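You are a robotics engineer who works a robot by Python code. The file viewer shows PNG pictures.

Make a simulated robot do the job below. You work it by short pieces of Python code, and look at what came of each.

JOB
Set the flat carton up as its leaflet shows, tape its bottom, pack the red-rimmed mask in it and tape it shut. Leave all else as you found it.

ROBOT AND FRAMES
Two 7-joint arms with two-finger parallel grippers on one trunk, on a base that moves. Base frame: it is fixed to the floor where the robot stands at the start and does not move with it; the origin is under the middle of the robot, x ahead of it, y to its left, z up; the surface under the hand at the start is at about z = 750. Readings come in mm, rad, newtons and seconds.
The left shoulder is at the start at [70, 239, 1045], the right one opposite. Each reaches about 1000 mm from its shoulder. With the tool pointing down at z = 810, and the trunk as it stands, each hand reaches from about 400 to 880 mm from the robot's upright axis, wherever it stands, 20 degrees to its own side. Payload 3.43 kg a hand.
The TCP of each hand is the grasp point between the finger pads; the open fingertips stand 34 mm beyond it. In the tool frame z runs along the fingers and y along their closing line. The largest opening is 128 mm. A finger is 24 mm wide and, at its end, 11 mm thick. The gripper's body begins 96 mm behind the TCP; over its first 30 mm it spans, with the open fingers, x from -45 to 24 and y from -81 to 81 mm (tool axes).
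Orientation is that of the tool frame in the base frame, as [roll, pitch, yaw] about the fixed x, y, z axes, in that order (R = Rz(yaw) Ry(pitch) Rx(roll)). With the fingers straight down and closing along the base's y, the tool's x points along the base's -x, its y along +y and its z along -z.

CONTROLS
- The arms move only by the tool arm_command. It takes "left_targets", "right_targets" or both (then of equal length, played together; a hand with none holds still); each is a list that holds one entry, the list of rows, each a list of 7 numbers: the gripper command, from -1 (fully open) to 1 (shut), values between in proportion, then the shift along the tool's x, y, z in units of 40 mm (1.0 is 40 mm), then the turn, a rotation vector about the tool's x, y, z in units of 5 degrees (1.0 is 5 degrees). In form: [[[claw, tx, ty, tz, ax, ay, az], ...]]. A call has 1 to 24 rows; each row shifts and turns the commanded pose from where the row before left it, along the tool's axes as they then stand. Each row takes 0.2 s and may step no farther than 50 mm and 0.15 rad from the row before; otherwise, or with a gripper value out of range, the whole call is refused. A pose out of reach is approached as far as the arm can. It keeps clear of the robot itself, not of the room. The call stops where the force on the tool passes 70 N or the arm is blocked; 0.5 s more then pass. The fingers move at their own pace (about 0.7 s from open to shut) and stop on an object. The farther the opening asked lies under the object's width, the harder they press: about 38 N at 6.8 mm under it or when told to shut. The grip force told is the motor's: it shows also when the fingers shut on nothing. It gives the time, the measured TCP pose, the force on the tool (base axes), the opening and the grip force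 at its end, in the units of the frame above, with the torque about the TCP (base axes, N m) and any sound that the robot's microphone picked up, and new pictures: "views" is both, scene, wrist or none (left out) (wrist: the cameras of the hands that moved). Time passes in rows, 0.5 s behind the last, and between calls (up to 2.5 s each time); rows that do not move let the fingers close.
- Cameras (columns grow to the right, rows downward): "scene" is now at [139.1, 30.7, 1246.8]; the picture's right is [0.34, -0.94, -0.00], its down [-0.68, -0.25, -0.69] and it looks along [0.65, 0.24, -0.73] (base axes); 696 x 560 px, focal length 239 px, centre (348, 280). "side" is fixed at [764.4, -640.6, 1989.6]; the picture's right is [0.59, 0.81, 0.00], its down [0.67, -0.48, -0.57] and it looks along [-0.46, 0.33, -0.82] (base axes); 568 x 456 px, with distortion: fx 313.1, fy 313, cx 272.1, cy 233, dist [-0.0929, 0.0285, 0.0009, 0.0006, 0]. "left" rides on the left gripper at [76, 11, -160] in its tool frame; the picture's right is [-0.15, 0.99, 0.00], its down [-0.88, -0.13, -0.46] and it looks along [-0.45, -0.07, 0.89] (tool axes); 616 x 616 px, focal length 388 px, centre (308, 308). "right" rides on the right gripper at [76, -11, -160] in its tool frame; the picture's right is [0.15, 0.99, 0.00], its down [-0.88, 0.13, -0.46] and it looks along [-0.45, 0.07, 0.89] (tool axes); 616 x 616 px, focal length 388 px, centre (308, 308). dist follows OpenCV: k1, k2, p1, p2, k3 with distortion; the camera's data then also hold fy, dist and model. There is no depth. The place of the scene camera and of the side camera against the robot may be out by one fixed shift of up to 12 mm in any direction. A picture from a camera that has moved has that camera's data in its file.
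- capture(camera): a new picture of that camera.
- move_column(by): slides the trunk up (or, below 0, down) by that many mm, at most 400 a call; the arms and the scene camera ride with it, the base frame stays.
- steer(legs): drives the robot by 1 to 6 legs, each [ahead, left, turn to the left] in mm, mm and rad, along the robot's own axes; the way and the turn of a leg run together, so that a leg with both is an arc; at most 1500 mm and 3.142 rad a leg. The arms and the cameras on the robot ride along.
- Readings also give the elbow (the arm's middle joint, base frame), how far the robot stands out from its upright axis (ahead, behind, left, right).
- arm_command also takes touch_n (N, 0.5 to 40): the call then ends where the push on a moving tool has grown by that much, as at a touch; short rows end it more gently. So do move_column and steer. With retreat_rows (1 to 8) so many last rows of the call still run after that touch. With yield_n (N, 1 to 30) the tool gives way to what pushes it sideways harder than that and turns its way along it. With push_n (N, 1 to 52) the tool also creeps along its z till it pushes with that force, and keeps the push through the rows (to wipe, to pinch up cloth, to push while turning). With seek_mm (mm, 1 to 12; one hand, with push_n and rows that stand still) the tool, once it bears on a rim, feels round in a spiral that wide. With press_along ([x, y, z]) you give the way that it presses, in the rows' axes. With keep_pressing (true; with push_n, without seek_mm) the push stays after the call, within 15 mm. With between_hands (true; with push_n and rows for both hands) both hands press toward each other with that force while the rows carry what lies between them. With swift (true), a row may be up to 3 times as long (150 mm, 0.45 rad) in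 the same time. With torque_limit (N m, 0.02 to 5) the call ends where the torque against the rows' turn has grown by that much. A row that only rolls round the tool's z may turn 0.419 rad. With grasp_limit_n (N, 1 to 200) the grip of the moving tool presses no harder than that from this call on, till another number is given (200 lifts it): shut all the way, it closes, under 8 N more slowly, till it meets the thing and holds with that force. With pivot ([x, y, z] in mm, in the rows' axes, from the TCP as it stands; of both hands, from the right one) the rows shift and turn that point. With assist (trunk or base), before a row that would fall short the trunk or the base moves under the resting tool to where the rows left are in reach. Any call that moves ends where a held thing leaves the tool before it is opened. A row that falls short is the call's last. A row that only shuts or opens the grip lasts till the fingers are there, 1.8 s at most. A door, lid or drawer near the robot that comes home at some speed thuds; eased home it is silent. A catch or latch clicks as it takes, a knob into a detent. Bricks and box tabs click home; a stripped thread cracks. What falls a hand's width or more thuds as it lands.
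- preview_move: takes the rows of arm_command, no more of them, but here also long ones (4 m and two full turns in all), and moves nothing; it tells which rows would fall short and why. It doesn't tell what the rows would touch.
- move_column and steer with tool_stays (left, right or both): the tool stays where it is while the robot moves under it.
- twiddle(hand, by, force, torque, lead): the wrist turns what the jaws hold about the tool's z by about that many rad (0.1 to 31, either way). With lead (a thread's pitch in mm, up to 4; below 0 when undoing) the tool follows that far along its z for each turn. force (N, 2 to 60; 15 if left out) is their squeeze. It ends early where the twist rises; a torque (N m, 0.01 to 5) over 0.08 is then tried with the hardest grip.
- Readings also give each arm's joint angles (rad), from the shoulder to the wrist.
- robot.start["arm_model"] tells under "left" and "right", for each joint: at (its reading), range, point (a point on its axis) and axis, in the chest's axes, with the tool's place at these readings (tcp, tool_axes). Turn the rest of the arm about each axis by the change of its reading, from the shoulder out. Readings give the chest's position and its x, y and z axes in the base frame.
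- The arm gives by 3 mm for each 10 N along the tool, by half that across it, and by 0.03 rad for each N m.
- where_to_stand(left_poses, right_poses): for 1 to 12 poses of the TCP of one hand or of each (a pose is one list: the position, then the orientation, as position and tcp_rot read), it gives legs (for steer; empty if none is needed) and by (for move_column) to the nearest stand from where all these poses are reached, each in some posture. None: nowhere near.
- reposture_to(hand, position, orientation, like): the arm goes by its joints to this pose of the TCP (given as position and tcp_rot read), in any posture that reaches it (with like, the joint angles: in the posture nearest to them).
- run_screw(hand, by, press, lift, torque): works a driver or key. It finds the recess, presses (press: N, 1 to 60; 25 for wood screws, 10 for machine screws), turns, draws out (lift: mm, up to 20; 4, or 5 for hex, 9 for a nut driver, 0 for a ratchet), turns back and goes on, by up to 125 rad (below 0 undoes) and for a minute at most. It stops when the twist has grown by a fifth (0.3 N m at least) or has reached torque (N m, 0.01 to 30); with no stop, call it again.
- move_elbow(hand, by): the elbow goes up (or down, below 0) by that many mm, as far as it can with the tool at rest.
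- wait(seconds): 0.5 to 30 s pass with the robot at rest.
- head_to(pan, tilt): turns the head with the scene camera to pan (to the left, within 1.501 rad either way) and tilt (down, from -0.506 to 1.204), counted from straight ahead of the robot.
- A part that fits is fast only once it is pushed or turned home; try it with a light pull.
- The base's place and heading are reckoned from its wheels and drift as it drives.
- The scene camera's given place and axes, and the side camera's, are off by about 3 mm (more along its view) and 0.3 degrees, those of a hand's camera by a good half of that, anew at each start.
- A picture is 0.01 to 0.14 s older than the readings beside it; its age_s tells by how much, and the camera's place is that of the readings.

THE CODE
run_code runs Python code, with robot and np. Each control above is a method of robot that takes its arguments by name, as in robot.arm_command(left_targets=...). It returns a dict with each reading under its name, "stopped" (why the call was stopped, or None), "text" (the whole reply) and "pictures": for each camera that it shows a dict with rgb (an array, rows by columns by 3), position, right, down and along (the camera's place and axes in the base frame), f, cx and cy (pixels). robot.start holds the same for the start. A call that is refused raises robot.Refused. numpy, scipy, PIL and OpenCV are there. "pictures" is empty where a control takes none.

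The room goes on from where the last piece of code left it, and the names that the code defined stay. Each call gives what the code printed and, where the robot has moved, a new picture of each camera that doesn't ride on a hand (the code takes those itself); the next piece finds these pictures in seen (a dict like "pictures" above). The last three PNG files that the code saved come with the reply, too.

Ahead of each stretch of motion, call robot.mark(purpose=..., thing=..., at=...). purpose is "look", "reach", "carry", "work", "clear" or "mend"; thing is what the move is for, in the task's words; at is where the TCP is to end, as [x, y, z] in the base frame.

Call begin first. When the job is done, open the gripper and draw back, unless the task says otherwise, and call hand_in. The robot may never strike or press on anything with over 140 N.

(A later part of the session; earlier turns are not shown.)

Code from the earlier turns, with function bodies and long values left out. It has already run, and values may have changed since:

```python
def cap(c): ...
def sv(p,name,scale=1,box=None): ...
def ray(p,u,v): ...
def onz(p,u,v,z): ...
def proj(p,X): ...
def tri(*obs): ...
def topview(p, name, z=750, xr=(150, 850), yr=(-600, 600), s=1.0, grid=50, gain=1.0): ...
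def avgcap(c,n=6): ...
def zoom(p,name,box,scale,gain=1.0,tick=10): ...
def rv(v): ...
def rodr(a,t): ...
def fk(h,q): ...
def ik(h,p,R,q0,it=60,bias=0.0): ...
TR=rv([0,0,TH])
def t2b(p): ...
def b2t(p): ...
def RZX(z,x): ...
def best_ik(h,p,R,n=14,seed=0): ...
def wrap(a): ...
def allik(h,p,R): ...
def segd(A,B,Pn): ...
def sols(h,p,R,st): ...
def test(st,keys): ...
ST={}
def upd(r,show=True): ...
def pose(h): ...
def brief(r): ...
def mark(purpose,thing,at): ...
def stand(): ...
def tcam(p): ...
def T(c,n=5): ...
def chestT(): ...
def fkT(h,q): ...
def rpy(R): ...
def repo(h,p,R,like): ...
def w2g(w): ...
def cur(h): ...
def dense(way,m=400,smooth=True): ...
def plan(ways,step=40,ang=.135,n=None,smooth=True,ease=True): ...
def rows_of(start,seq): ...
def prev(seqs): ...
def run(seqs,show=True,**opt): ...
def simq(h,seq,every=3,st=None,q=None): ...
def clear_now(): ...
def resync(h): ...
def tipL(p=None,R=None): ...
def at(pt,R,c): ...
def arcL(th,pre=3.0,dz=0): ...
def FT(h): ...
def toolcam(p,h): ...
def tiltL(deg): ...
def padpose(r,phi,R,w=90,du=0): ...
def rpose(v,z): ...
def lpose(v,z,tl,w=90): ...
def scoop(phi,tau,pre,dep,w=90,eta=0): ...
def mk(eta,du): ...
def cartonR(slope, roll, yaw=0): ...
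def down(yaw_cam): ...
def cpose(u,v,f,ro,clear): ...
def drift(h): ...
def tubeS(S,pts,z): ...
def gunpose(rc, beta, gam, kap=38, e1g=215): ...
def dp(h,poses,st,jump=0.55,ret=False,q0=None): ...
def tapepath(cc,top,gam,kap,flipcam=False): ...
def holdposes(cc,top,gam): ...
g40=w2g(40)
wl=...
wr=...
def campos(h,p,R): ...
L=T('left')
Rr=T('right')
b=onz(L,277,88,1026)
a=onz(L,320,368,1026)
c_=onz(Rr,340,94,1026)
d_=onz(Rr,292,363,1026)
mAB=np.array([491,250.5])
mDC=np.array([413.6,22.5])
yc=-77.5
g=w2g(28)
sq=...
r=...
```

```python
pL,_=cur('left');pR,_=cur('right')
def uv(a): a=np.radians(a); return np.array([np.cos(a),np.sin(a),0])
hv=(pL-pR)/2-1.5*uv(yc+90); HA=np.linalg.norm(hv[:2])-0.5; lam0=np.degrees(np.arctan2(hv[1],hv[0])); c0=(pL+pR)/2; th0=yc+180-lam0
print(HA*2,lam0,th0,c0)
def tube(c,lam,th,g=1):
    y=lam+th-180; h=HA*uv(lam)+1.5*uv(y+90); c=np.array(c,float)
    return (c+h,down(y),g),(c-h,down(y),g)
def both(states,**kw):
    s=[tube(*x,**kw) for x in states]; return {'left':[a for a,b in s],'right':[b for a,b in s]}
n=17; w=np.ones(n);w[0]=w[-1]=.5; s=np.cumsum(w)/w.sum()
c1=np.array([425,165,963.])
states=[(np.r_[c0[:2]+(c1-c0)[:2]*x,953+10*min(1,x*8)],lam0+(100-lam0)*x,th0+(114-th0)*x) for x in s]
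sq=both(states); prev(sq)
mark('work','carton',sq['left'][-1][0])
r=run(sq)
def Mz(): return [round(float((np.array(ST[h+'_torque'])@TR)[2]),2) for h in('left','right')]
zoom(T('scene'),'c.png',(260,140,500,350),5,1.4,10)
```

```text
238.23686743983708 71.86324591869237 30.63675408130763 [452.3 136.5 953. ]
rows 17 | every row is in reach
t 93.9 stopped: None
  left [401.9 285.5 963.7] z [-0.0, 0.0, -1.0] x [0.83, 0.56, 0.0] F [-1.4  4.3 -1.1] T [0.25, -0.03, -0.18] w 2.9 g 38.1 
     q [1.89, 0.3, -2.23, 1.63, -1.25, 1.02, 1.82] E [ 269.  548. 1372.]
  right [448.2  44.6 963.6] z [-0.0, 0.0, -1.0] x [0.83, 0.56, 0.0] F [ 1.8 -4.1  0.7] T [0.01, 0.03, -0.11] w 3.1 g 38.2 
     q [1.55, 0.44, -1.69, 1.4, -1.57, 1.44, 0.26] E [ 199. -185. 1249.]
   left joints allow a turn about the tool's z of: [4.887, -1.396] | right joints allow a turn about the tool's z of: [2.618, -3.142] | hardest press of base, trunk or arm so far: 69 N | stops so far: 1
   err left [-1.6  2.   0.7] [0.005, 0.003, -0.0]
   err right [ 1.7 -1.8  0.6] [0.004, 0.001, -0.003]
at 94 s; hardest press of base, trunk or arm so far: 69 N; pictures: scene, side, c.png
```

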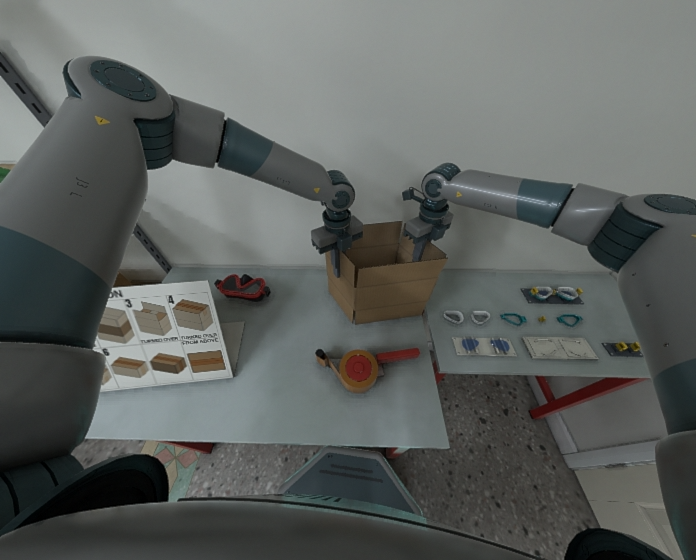

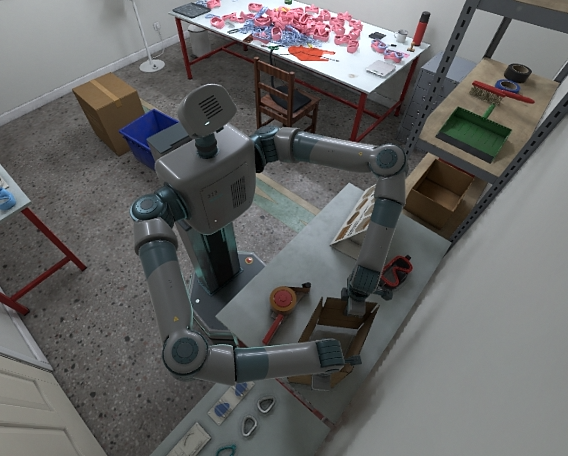

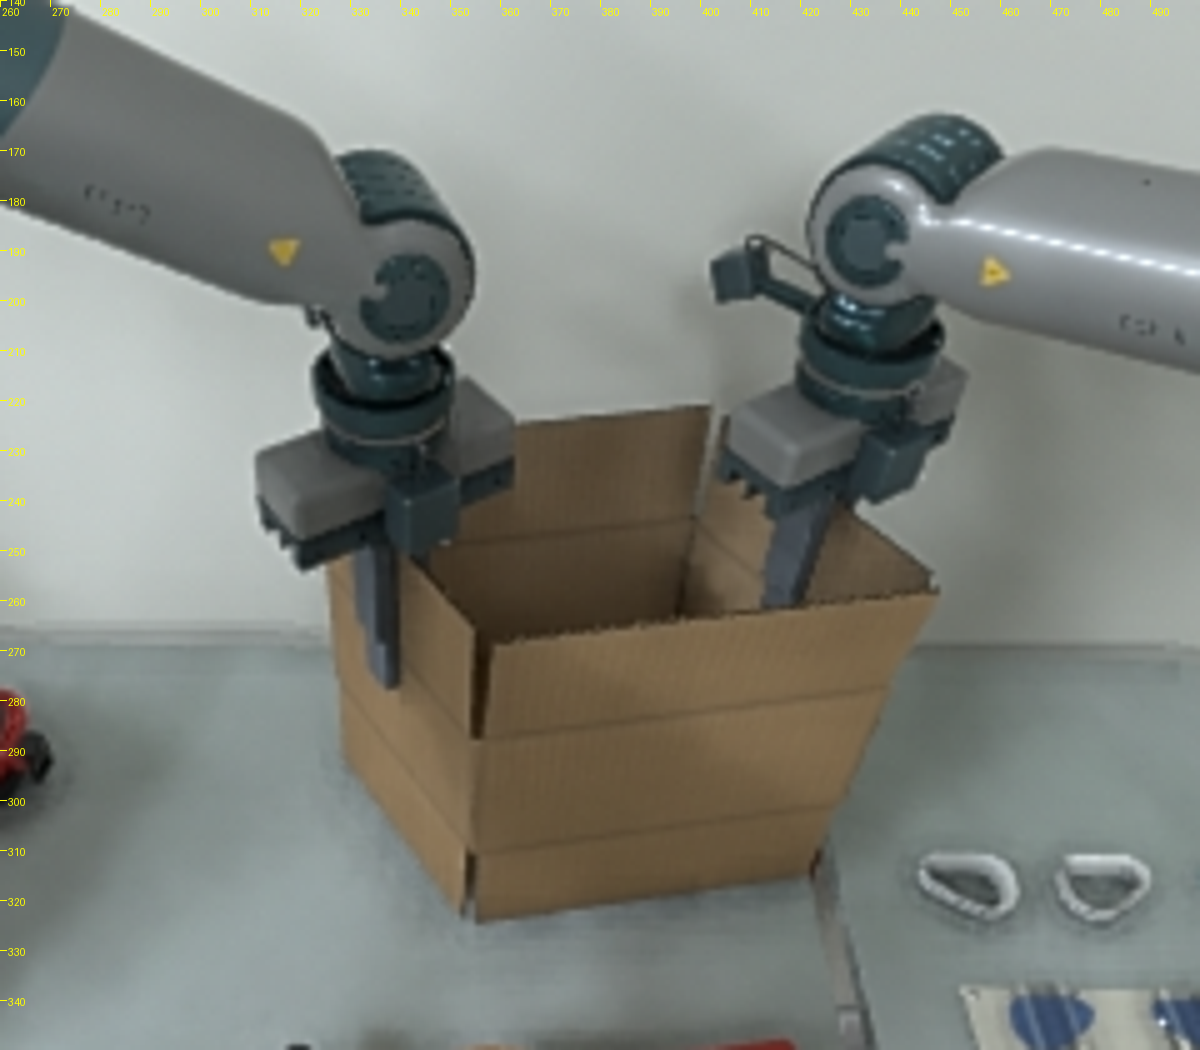

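```python
HA+=2.0
n=6; w=np.ones(n);w[0]=w[-1]=.5; s=np.cumsum(w)/w.sum(); c2=np.array([400,175,962.])
sq=both([(c1+(c2-c1)*x,100+25*x,114-24*x) for x in s])
mark('carry','carton',sq['left'][-1][0])
r=run(sq); print(Mz())
zoom(T('scene'),'c.png',(260,140,500,380),4.5,1.4,10)
```

```text
t 95.6 stopped: None
  left [330.  274.  961.7] z [-0.0, 0.0, -1.0] x [0.82, 0.57, -0.0] F [ 2.4 -3.2 -1.5] T [0.07, 0.17, -0.12] w 2.9 g 37.7 
     q [1.9, 0.32, -2.2, 1.86, -1.39, 1.0, 2.09] E [ 267.  555. 1379.]
  right [470.2  74.4 962.3] z [-0.0, 0.0, -1.0] x [0.82, 0.57, -0.0] F [-0.1  2.3  1.1] T [0.22, 0.01, 0.06] w 3.1 g 37.5 
     q [1.54, 0.35, -1.68, 1.26, -1.56, 1.44, 0.22] E [ 212. -147. 1247.]
   left joints allow a turn about the tool's z of: [5.061, -1.047] | right joints allow a turn about the tool's z of: [2.793, -3.142] | hardest press of base, trunk or arm so far: 69 N | stops so far: 1
   err left [ 0.3 -1.5 -0.3] [0.002, 0.002, -0.003]
   err right [-0.1 -0.1  0.3] [0.002, 0.004, -0.008]
[-0.12, 0.06]
at 96 s; hardest press of base, trunk or arm so far: 69 N; pictures: scene, side, c.png
```

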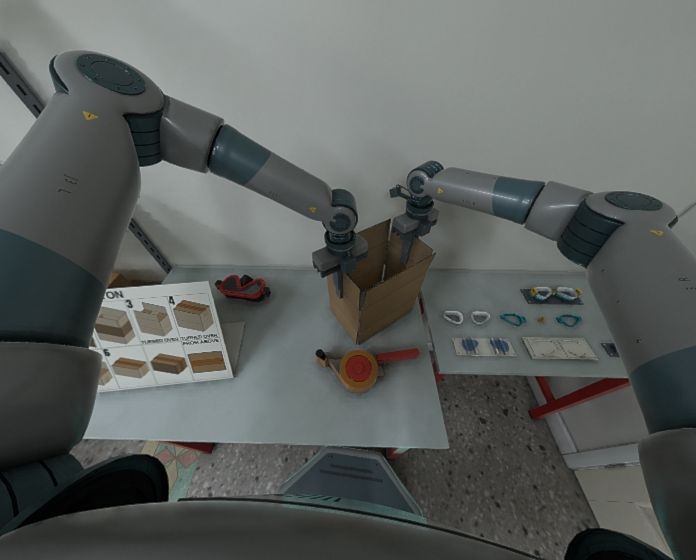

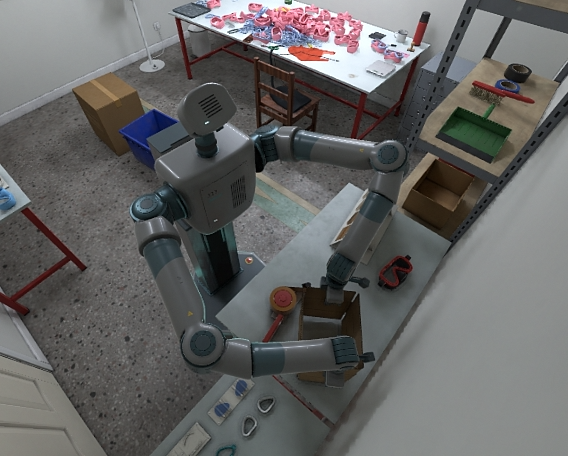

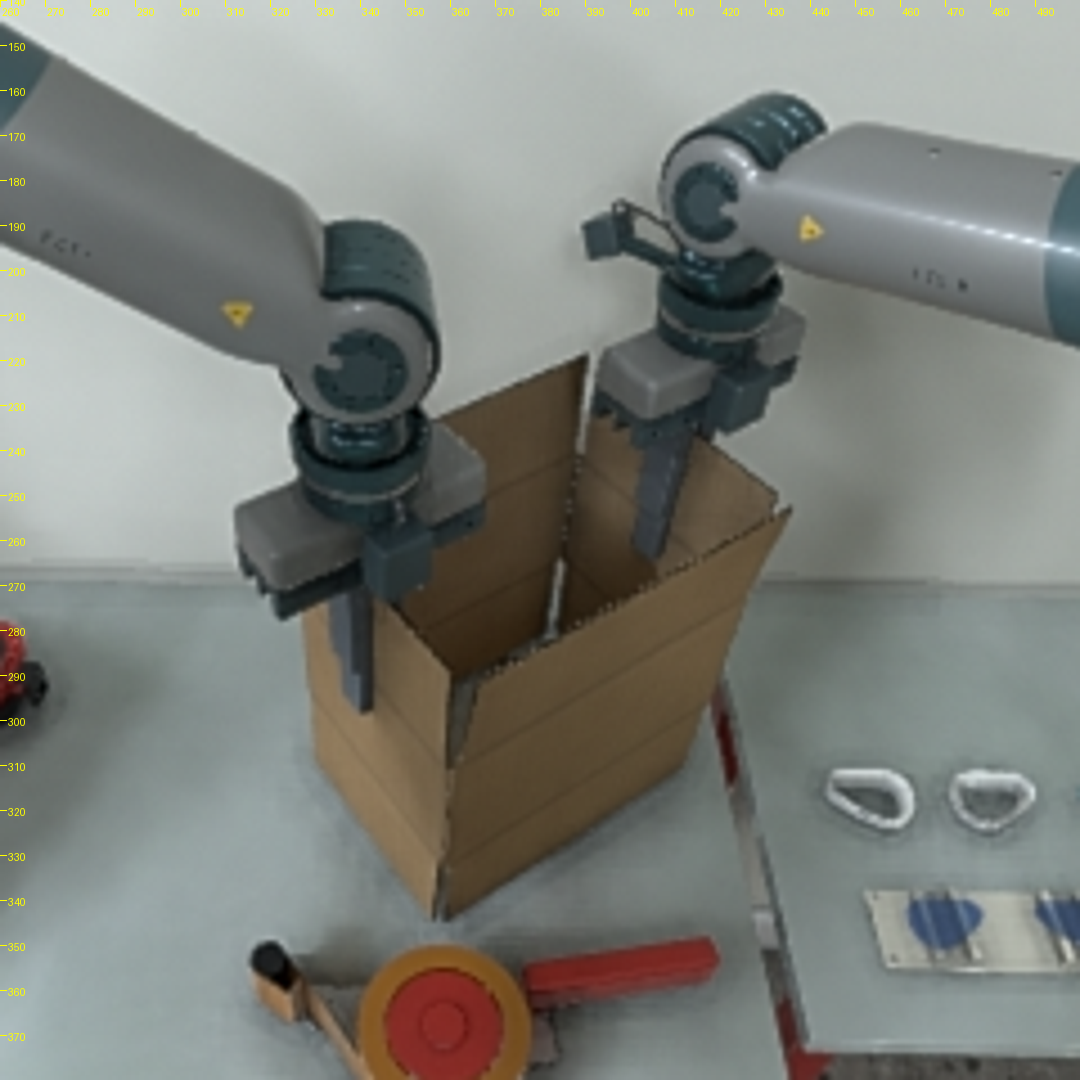

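```python
BC=np.array([400,174.5,0]); LAM=125.
d=uv(LAM); m=uv(LAM-90); Z=np.array([0,0,1.])
ZS=943.  # short crease height (bottom up)
def tilt_dir(Rbase,direction,deg):  # lean so that the wrist goes towards `direction`
    return rv(np.cross(Z,direction)*np.radians(deg))@Rbase
RLf=tilt_dir(down(35),d,28); RRf=down(35)
print(RLf[:,2],d)
def flap_pose(hinge,inw,a,R,r=66,gap=0,g=1,sph=((0,6,29),(0,-6,29)),rad=5):
    a=np.radians(a); e=np.sin(a)*inw+np.cos(a)*Z; n=-np.cos(a)*inw+np.sin(a)*Z
    offs=np.array([R@np.array(s,float) for s in sph]); mid=offs.mean(0)
    return (hinge+e*r+n*(3+rad+gap)-mid-n*((offs-mid)@n).min(),R,g)
HL=BC+d*120.3+Z*ZS; HR=BC-d*120.3+Z*ZS
c3=np.array([400,174.5,952.5]); HA-=1
(pl,Rl,_),(pr,Rr_,_)=tube(c3,125,90)
mark('carry','carton',pl)
r=run({'left':[(pl+[0,0,4],Rl,1),(pl,Rl,1),(pl,Rl,w2g(22)),(pl,Rl,w2g(22))],'right':[(pr+[0,0,4],Rr_,1),(pr,Rr_,1),(pr,Rr_,w2g(22)),(pr,Rr_,w2g(22))]},show=False)
print(FT('left'),FT('right'),ST['left_gripper_width'])
g=w2g(22); gs=w2g(3)
eL=flap_pose(HL,-d,0,RLf,gap=5,g=gs); eR=flap_pose(HR,d,0,RRf,gap=5,g=gs)
sl=[(pl+Z*z,Rl,g) for z in(20,55,90,118)]+[(pl+Z*124+d*14,tilt_dir(Rl,d,7),g),(pl+Z*120+d*32,tilt_dir(Rl,d,14),gs),(eL[0]+Z*24+d*6,tilt_dir(Rl,d,21),gs),(eL[0]+Z*6+d*2,RLf,gs),eL]
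sr=[(pr+Z*z,Rr_,g) for z in(20,55,90,118)]+[(pr+Z*124-d*10,Rr_,g),(pr+Z*120-d*24,Rr_,gs),(eR[0]+Z*22-d*4,RRf,gs),(eR[0]+Z*6-d*1,RRf,gs),eR]
for a,b in zip(sl,sr): print(((a[0]+a[1][:,2]*34-HL)@np.c_[d,Z]).round(),((b[0]+b[1][:,2]*34-HR)@np.c_[-d,Z]).round())
mark('reach','carton',eL[0])
r=run({'left':sl,'right':sr})
L=T('left');Rr=T('right');zoom(L,'a.png',(0,0,616,460),1.8,1.5,20);zoom(Rr,'b.png',(0,0,616,460),1.8,1.3,20)
zoom(T('scene'),'c.png',(260,140,500,380),4.5,1.4,10)
```

```text
[ 0.3 -0.4 -0.9] [-0.6  0.8  0. ]
[-0.7 -0.  -0.3] [0.  0.6 0. ] 21.7
[ 1. -4.] [ 1. -4.]
[ 1. 30.] [ 1. 30.]
[ 1. 66.] [ 1. 66.]
[ 1. 94.] [ 1. 94.]
[ 11. 100.] [ 11. 100.]
[25. 97.] [25. 96.]
[26. 84.] [23. 83.]
[18. 68.] [20. 67.]
[16. 62.] [19. 61.]
t 100.4 stopped: None
  left [ 311.7  296.8 1034.3] z [0.27, -0.38, -0.88] x [0.82, 0.58, 0.0] F [0.3 0.2 0.5] T [0.03, 0.01, -0.01] w 4.0 g 0.0 
     q [2.0, 0.65, -2.16, 2.26, -1.92, 0.76, 2.46] E [ 214.  693. 1390.]
  right [ 479.9   58.8 1038.7] z [-0.0, -0.01, -1.0] x [0.82, 0.57, -0.01] F [ 0.4 -0.1 -0.3] T [0.02, 0.01, 0.01] w 2.1 g 0.0 
     q [1.64, 0.36, -1.66, 1.24, -1.49, 1.54, 0.17] E [ 212. -152. 1288.]
   left joints allow a turn about the tool's z of: [5.76, -0.698] | right joints allow a turn about the tool's z of: [2.793, -3.142] | hardest press of base, trunk or arm so far: 69 N | stops so far: 1
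   err left [-1.  -2.4 -0.3] [0.002, -0.001, 0.006]
   err right [ 0.  -1.5  0.7] [-0.007, 0.002, 0.0]
at 100 s; hardest press of base, trunk or arm so far: 69 N; pictures: scene, side, a.png, b.png, c.png
```

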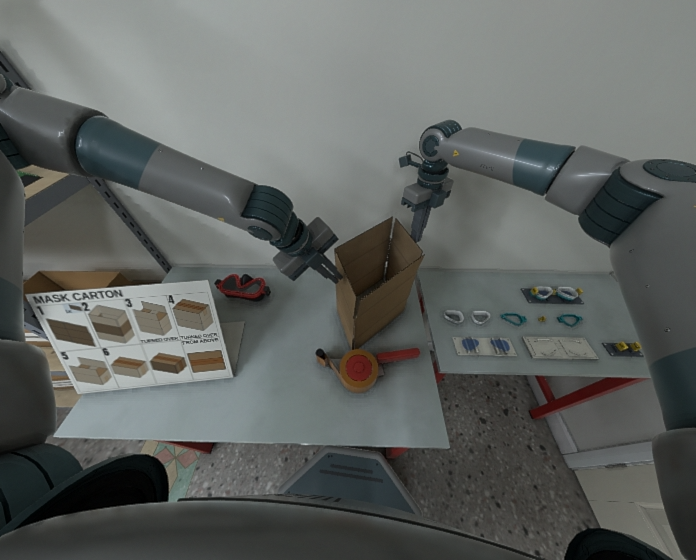

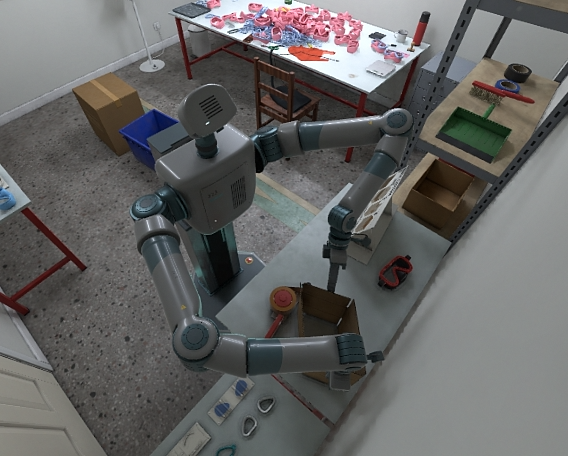

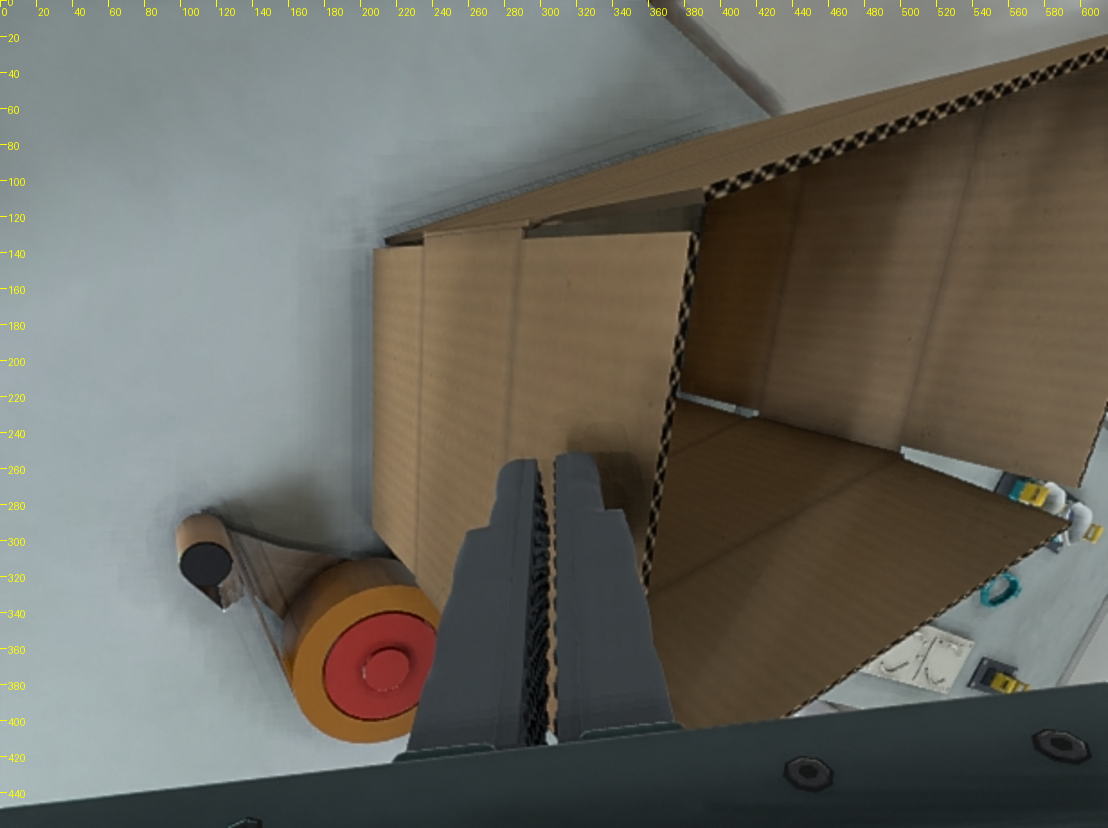

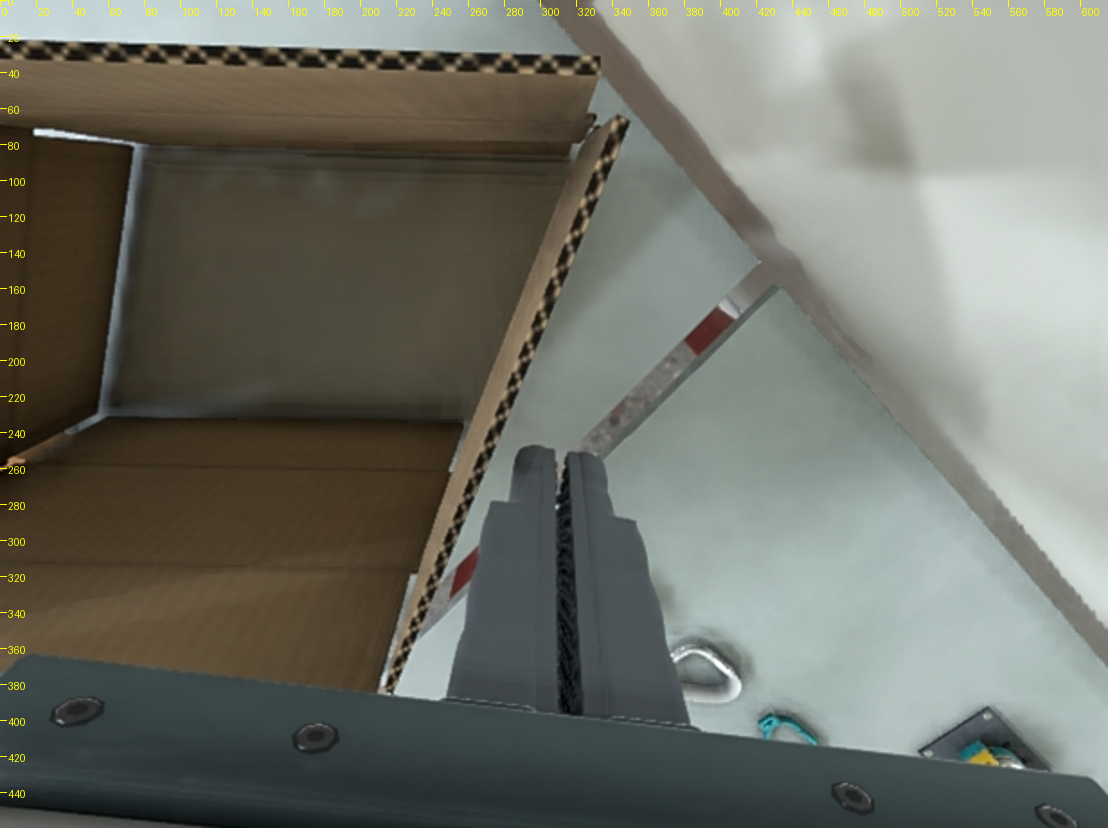

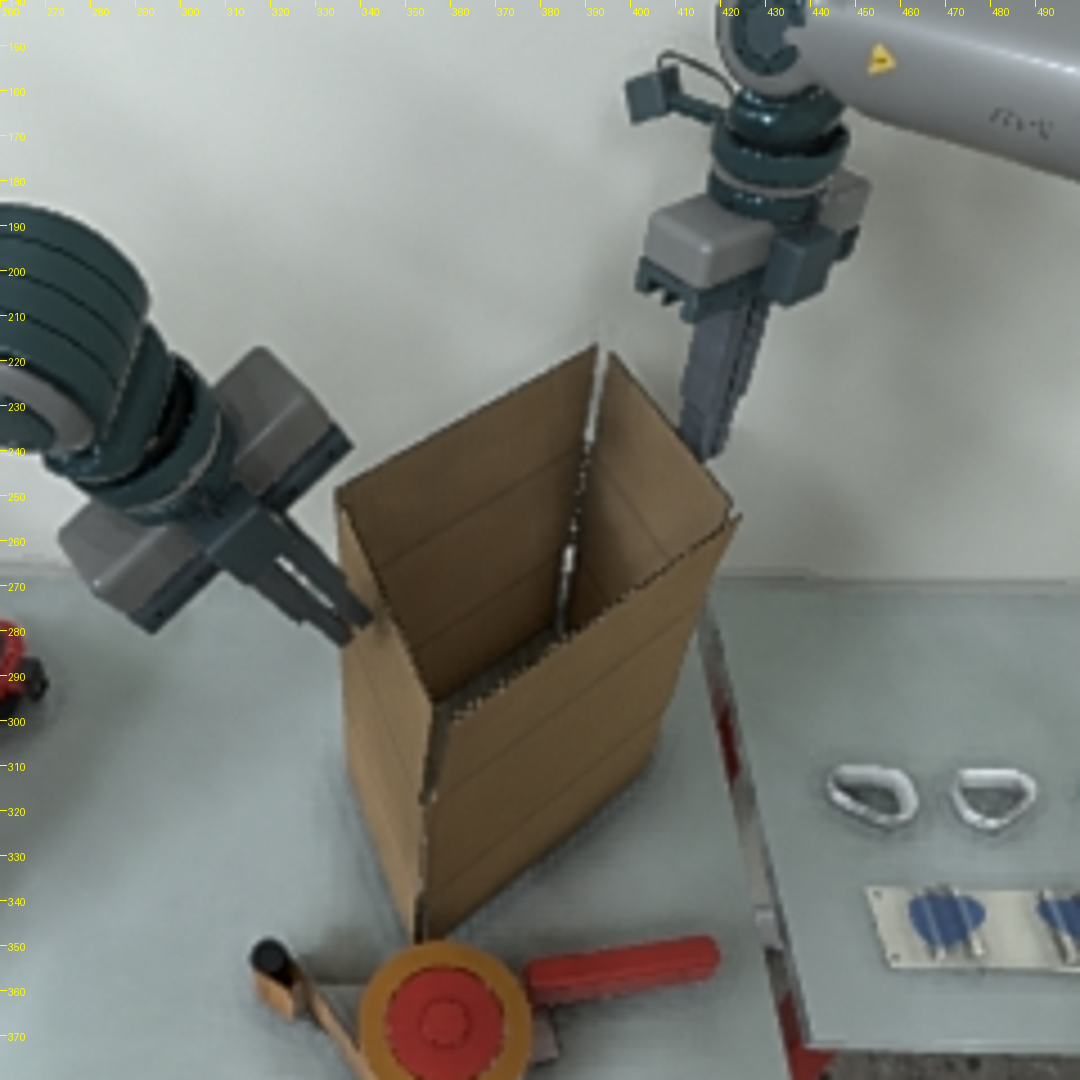

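```python
fl={k:onz(Rr,*v,751) for k,v in dict(B=(76,80),C=(316,87),D=(257,235),A=(58,231)).items()};print(fl)
ang=lambda a,b: round(float(np.degrees(np.arctan2(*(np.array(b)-a)[[1,0]]))),1)
print('centre',sum(fl.values())/4,'long',ang(fl['C'],fl['B']),ang(fl['D'],fl['A']),'short',ang(fl['A'],fl['B']),ang(fl['D'],fl['C']))
c_=onz(Rr,345,65,1027);d_=onz(Rr,214,384,1027);print('DC top',c_,d_,ang(d_,c_))
b_=onz(L,386,129,1027);a_=onz(L,359,330,1027);print('AB top',b_,a_,ang(a_,b_))
print('CB top',onz(Rr,333,36,1030),onz(Rr,2,27,1030),onz(L,392,107,1030))
print('C slit root',tri((Rr,328,70),(L,543,56)) ,'D slit root',tri((Rr,230,319),(L,501,249)))
```

```text
{'B': array([394.6, 297.1, 751. ]), 'C': array([554.1, 119.9, 751. ]), 'D': array([396.8,  65. , 751. ]), 'A': array([239.9, 237.9, 751. ])}
centre [396.4 180.  751. ] long 132.0 132.2 short 21.0 19.3
DC top [ 555.4  113.4 1027. ] [ 401.9   58.4 1027. ] 19.7
AB top [ 395.6  289.1 1027. ] [ 303.7  254.1 1027. ] 20.8
CB top [ 558.2  122.8 1030. ] [ 479.8  209.5 1030. ] [ 403.4  292.8 1030. ]
C slit root (array([553.4, 115.8, 939.1]), [4.50530518466611, 4.505305184666319]) D slit root (array([398.4,  61.6, 949.5]), [1.5602224806992508, 1.5602224806993035])
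at 100 s; hardest press of base, trunk or arm so far: 69 N; pictures: none, as the robot has not moved
```

```python
SPH=[(x,y,29) for x in(-7,7) for y in(-7.5,7.5)]
def shortfold(a,k,r=66,gap=0,RL=None,RR=None):
    c=np.array([398+4*k,175,ZS]); lam=132-7*k; sg=20.3+14.7*k; h=118.3+2*k; o=uv(sg+90)
    return (flap_pose(c+uv(lam)*h,-o,a,RLf if RL is None else RL,r,gap,gs,SPH),flap_pose(c-uv(lam)*h,o,a,RRf if RR is None else RR,r,gap,gs,SPH))
def two(lst): return {'left':[x[0] for x in lst],'right':[x[1] for x in lst]}
def report(tag=''):
    o=[]
    for h,H,inw in(('left',HL,-d),('right',HR,d)):
        p,R=pose(h);t=p+R[:,2]*29-H;F=FT(h); o.append('%s in %.0f up %.0f side %.0f | F in %.1f up %.1f side %.1f'%(h,t@inw,t[2],t@m,F@inw,F[2],F@m))
    print(tag,' || '.join(o))
HL=np.array([402,175,ZS])+d*120.3;HR=np.array([402,175,ZS])-d*120.3
mark('work','carton',shortfold(115,1)[0][0])
r=run(two([shortfold(0,0,gap=6),shortfold(0,0,gap=2),shortfold(4,.1),shortfold(9,.3),shortfold(15,.55),shortfold(22,.75),shortfold(30,.9)]),show=False); report(30)
L=T('left');Rr=T('right');zoom(L,'a.png',(0,0,616,460),1.8,1.5,20);zoom(Rr,'b.png',(0,0,616,460),1.8,1.3,20)
zoom(T('scene'),'c.png',(260,140,500,380),4.5,1.4,10)
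```

```text
30 left in 22 up 63 side -3 | F in -4.3 up -0.4 side -0.6 || right in 18 up 66 side 1 | F in -4.3 up 0.1 side 0.9
at 102 s; hardest press of base, trunk or arm so far: 69 N; pictures: scene, side, a.png, b.png, c.png
```

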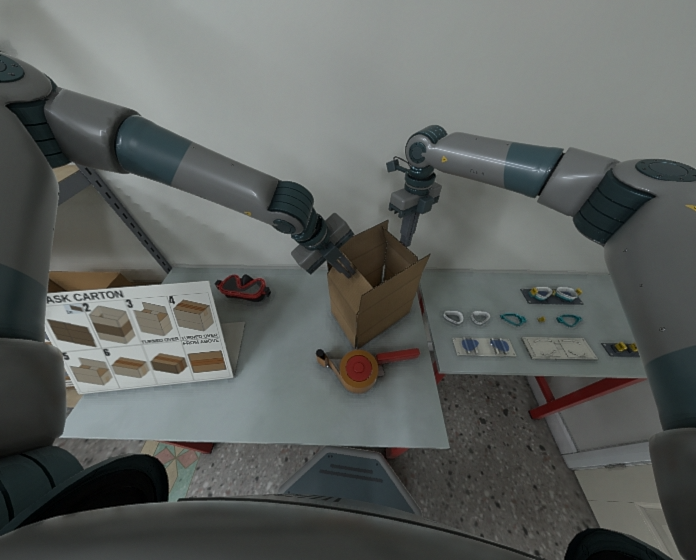

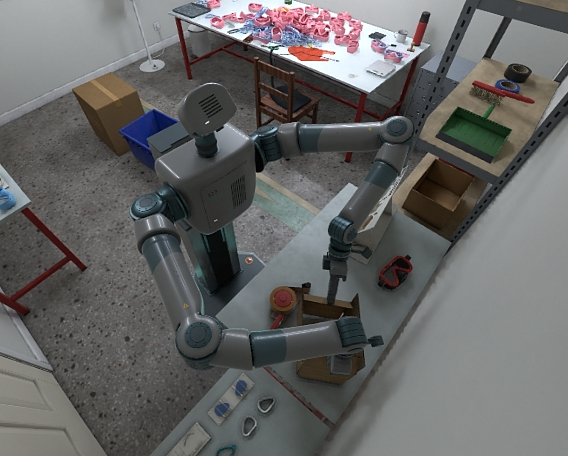

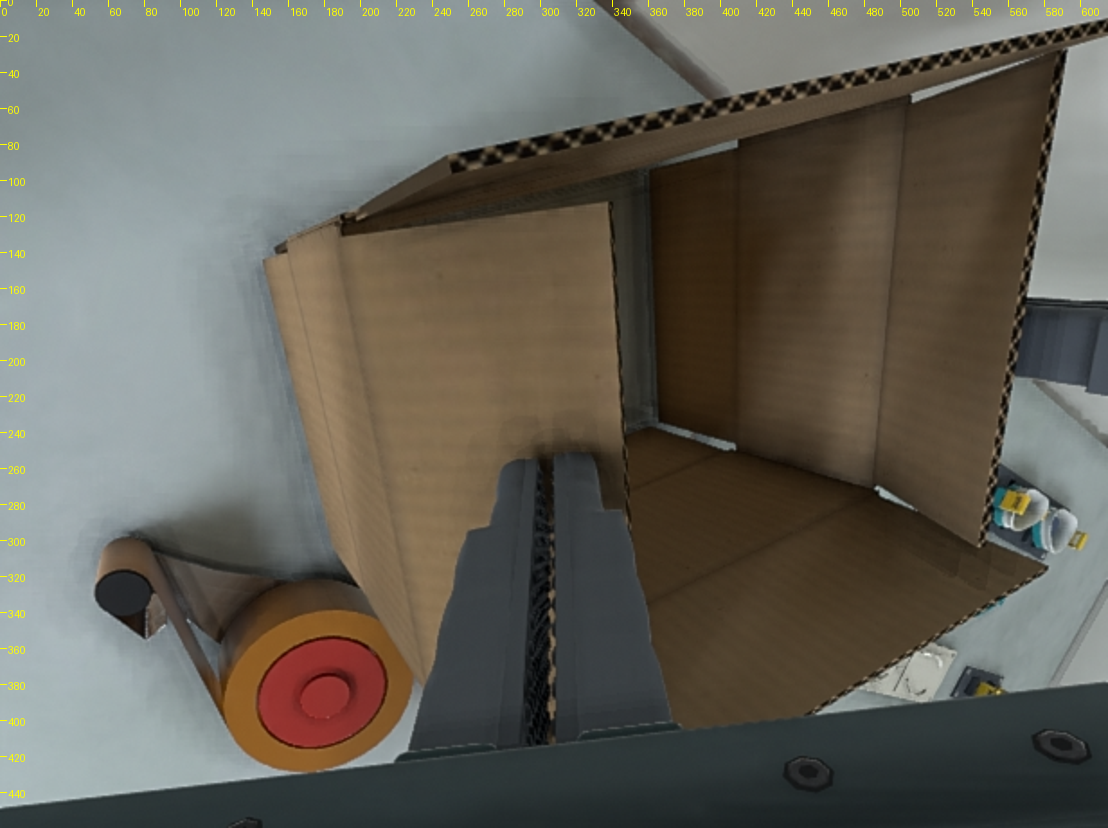

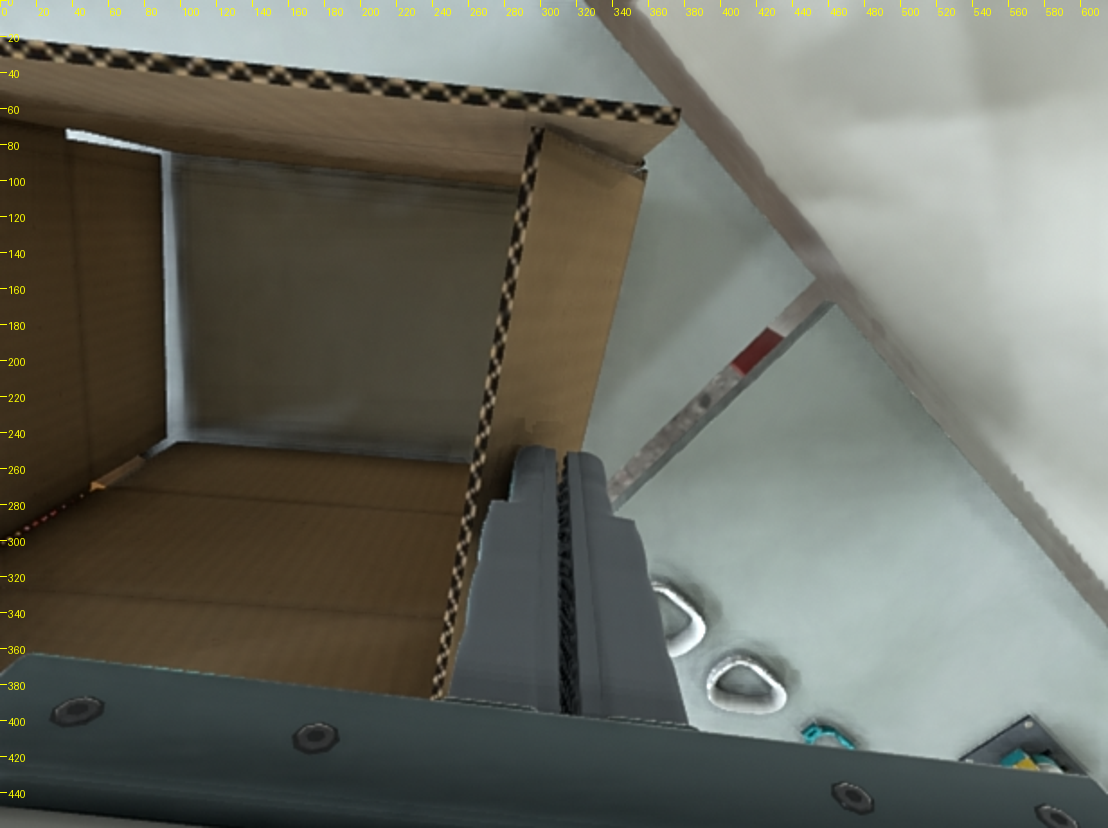

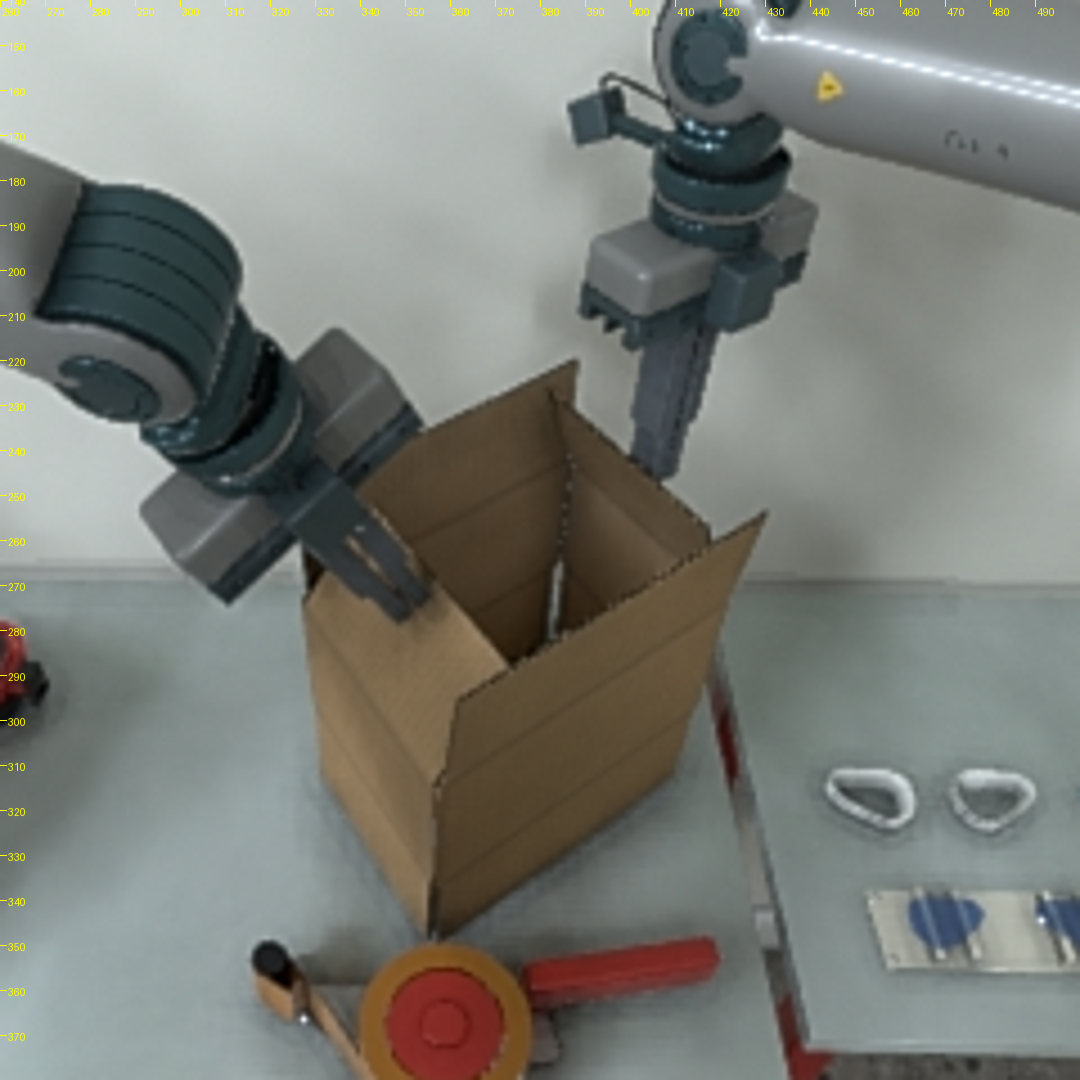

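```python
def floorfit(cam,**pts):
    fl={k:onz(cam,*v,751) for k,v in pts.items()};print(fl); return fl
fl=floorfit(Rr,B=(93,85),A=(96,245)); print(onz(Rr,285,102,751),onz(Rr,260,257,751)); print('C hinge',onz(Rr,358,95,944),onz(Rr,324,248,944))
r=run(two([shortfold(a,1,r=64) for a in(38,47,56,65,74,82,88)]),show=False); report(88)
L=T('left');Rr=T('right');zoom(L,'a.png',(0,0,616,460),1.8,1.5,20);zoom(Rr,'b.png',(0,0,616,460),1.8,1.3,20)
zoom(T('scene'),'c.png',(260,140,500,380),4.5,1.4,10)
```

```text
{'B': array([388.6, 313.1, 751. ]), 'A': array([242.5, 228.2, 751. ])}
[507.7 164.3 751. ] [363.3  76.4 751. ]
C hinge [542.6 128.6 944. ] [464.1  79.3 944. ]
88 left in 63 up 19 side 2 | F in -4.1 up 10.0 side 5.5 || right in 60 up 16 side -3 | F in -4.7 up 9.1 side -4.4
at 104 s; hardest press of base, trunk or arm so far: 69 N; pictures: scene, side, a.png, b.png, c.png
```

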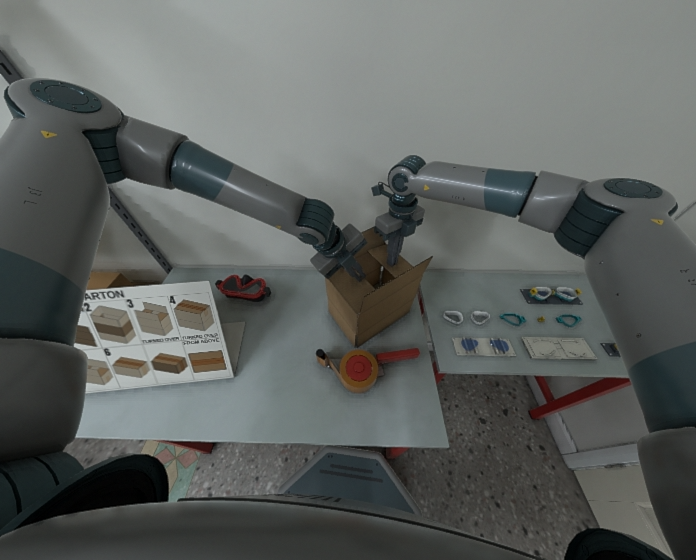

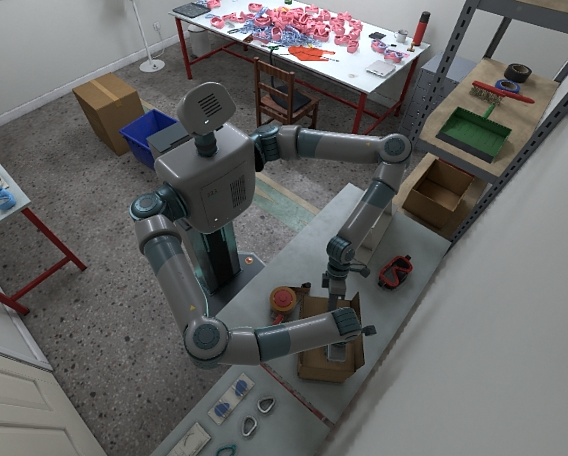

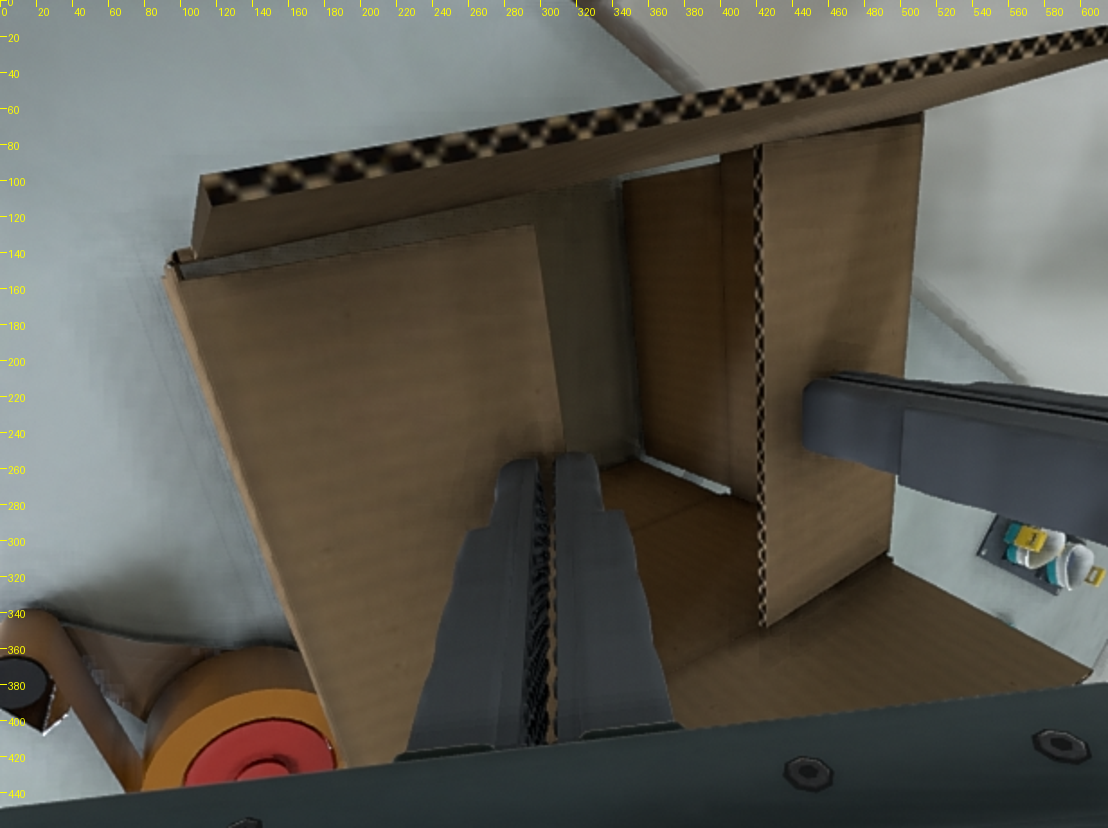

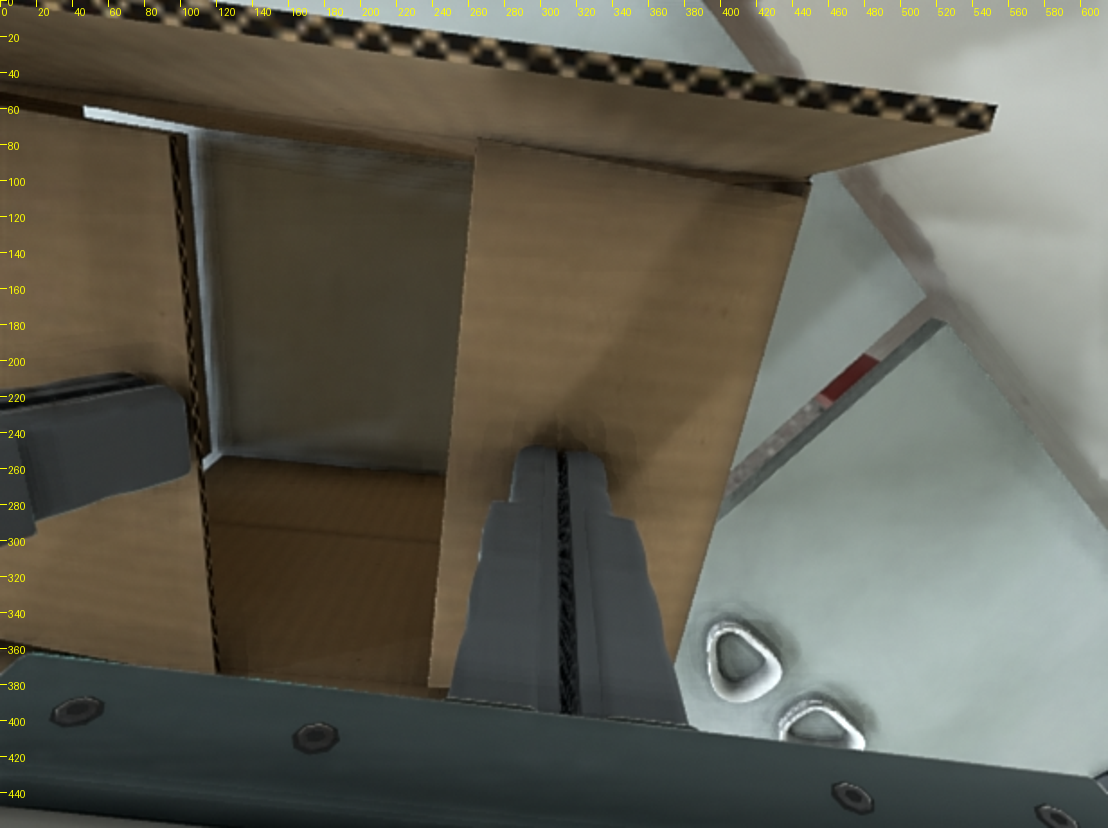

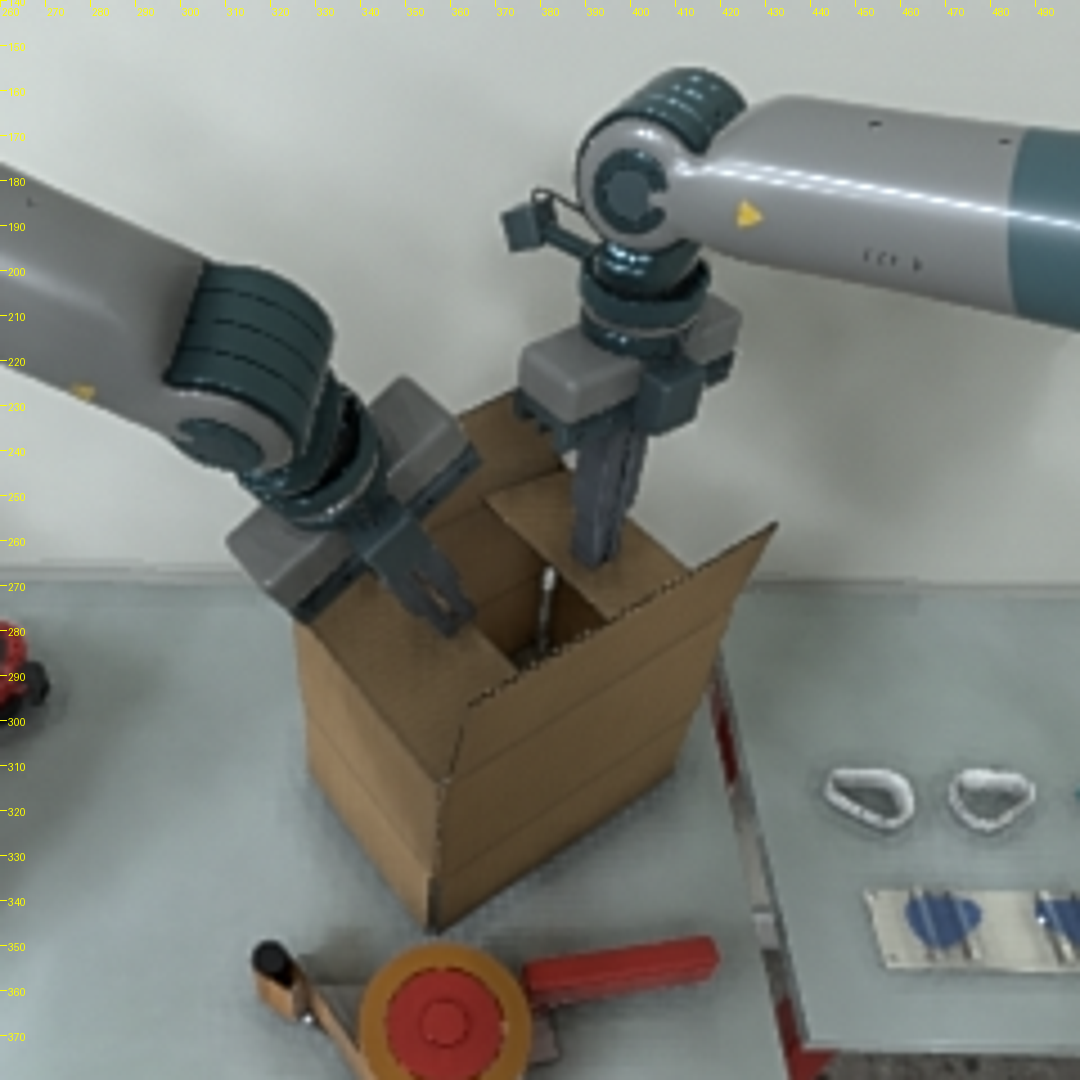

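```python
def loc(p): q=np.array(p)-np.array([402,175,0]); return np.array([q@d,q@m,q[2]]).round(1)
for nm,a,b in [('R tip far',(Rr,265,77),(L,422,81)),('R tip near',(Rr,238,381),(L,424,347)),('R hinge far',(Rr,449,108),(L,512,69)),('L tip far',(Rr,97,75),(L,296,125))]:
    X,e=tri(a,b);print(nm,loc(X),np.round(e,1))
print('R hinge',loc(onz(Rr,449,108,944)),loc(onz(Rr,376,368,944)))
print('L hinge',loc(onz(L,97,155,944)),loc(onz(L,187,420,944)))
print('long top',loc(onz(Rr,552,65,1030)),loc(onz(Rr,120,5,1030)),loc(onz(L,113,105,1030)))
print('floor',loc(onz(Rr,116,72,751)),loc(onz(Rr,124,253,751)),loc(onz(Rr,250,263,751)),loc(onz(L,347,101,751)),loc(onz(L,354,254,751)))
zoom(Rr,'a.png',(230,40,480,160),5,1.6,10)
```

```text
R tip far [-27.1  83.1 954.7] [0.3 0.3]
R tip near [-26.3 -81.9 953.9] [0.2 0.2]
R hinge far [-113.3   83.5  941.6] [0.8 0.8]
L tip far [ 46.4  73.  949.4] [0.6 0.6]
R hinge [-112.6   84.2  944. ] [-112.6  -66.4  944. ]
L hinge [134.   73.9 944. ] [137.2 -65.1 944. ]
long top [-108.    93.7 1030. ] [   1.9   89.8 1030. ] [ 128.9   83.8 1030. ]
floor [121.9  77.4 751. ] [126.1 -91.  751. ] [ -8.2 -82.8 751. ] [-114.    82.6  751. ] [-104.3  -81.6  751. ]
at 104 s; hardest press of base, trunk or arm so far: 69 N; pictures: a.png
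```

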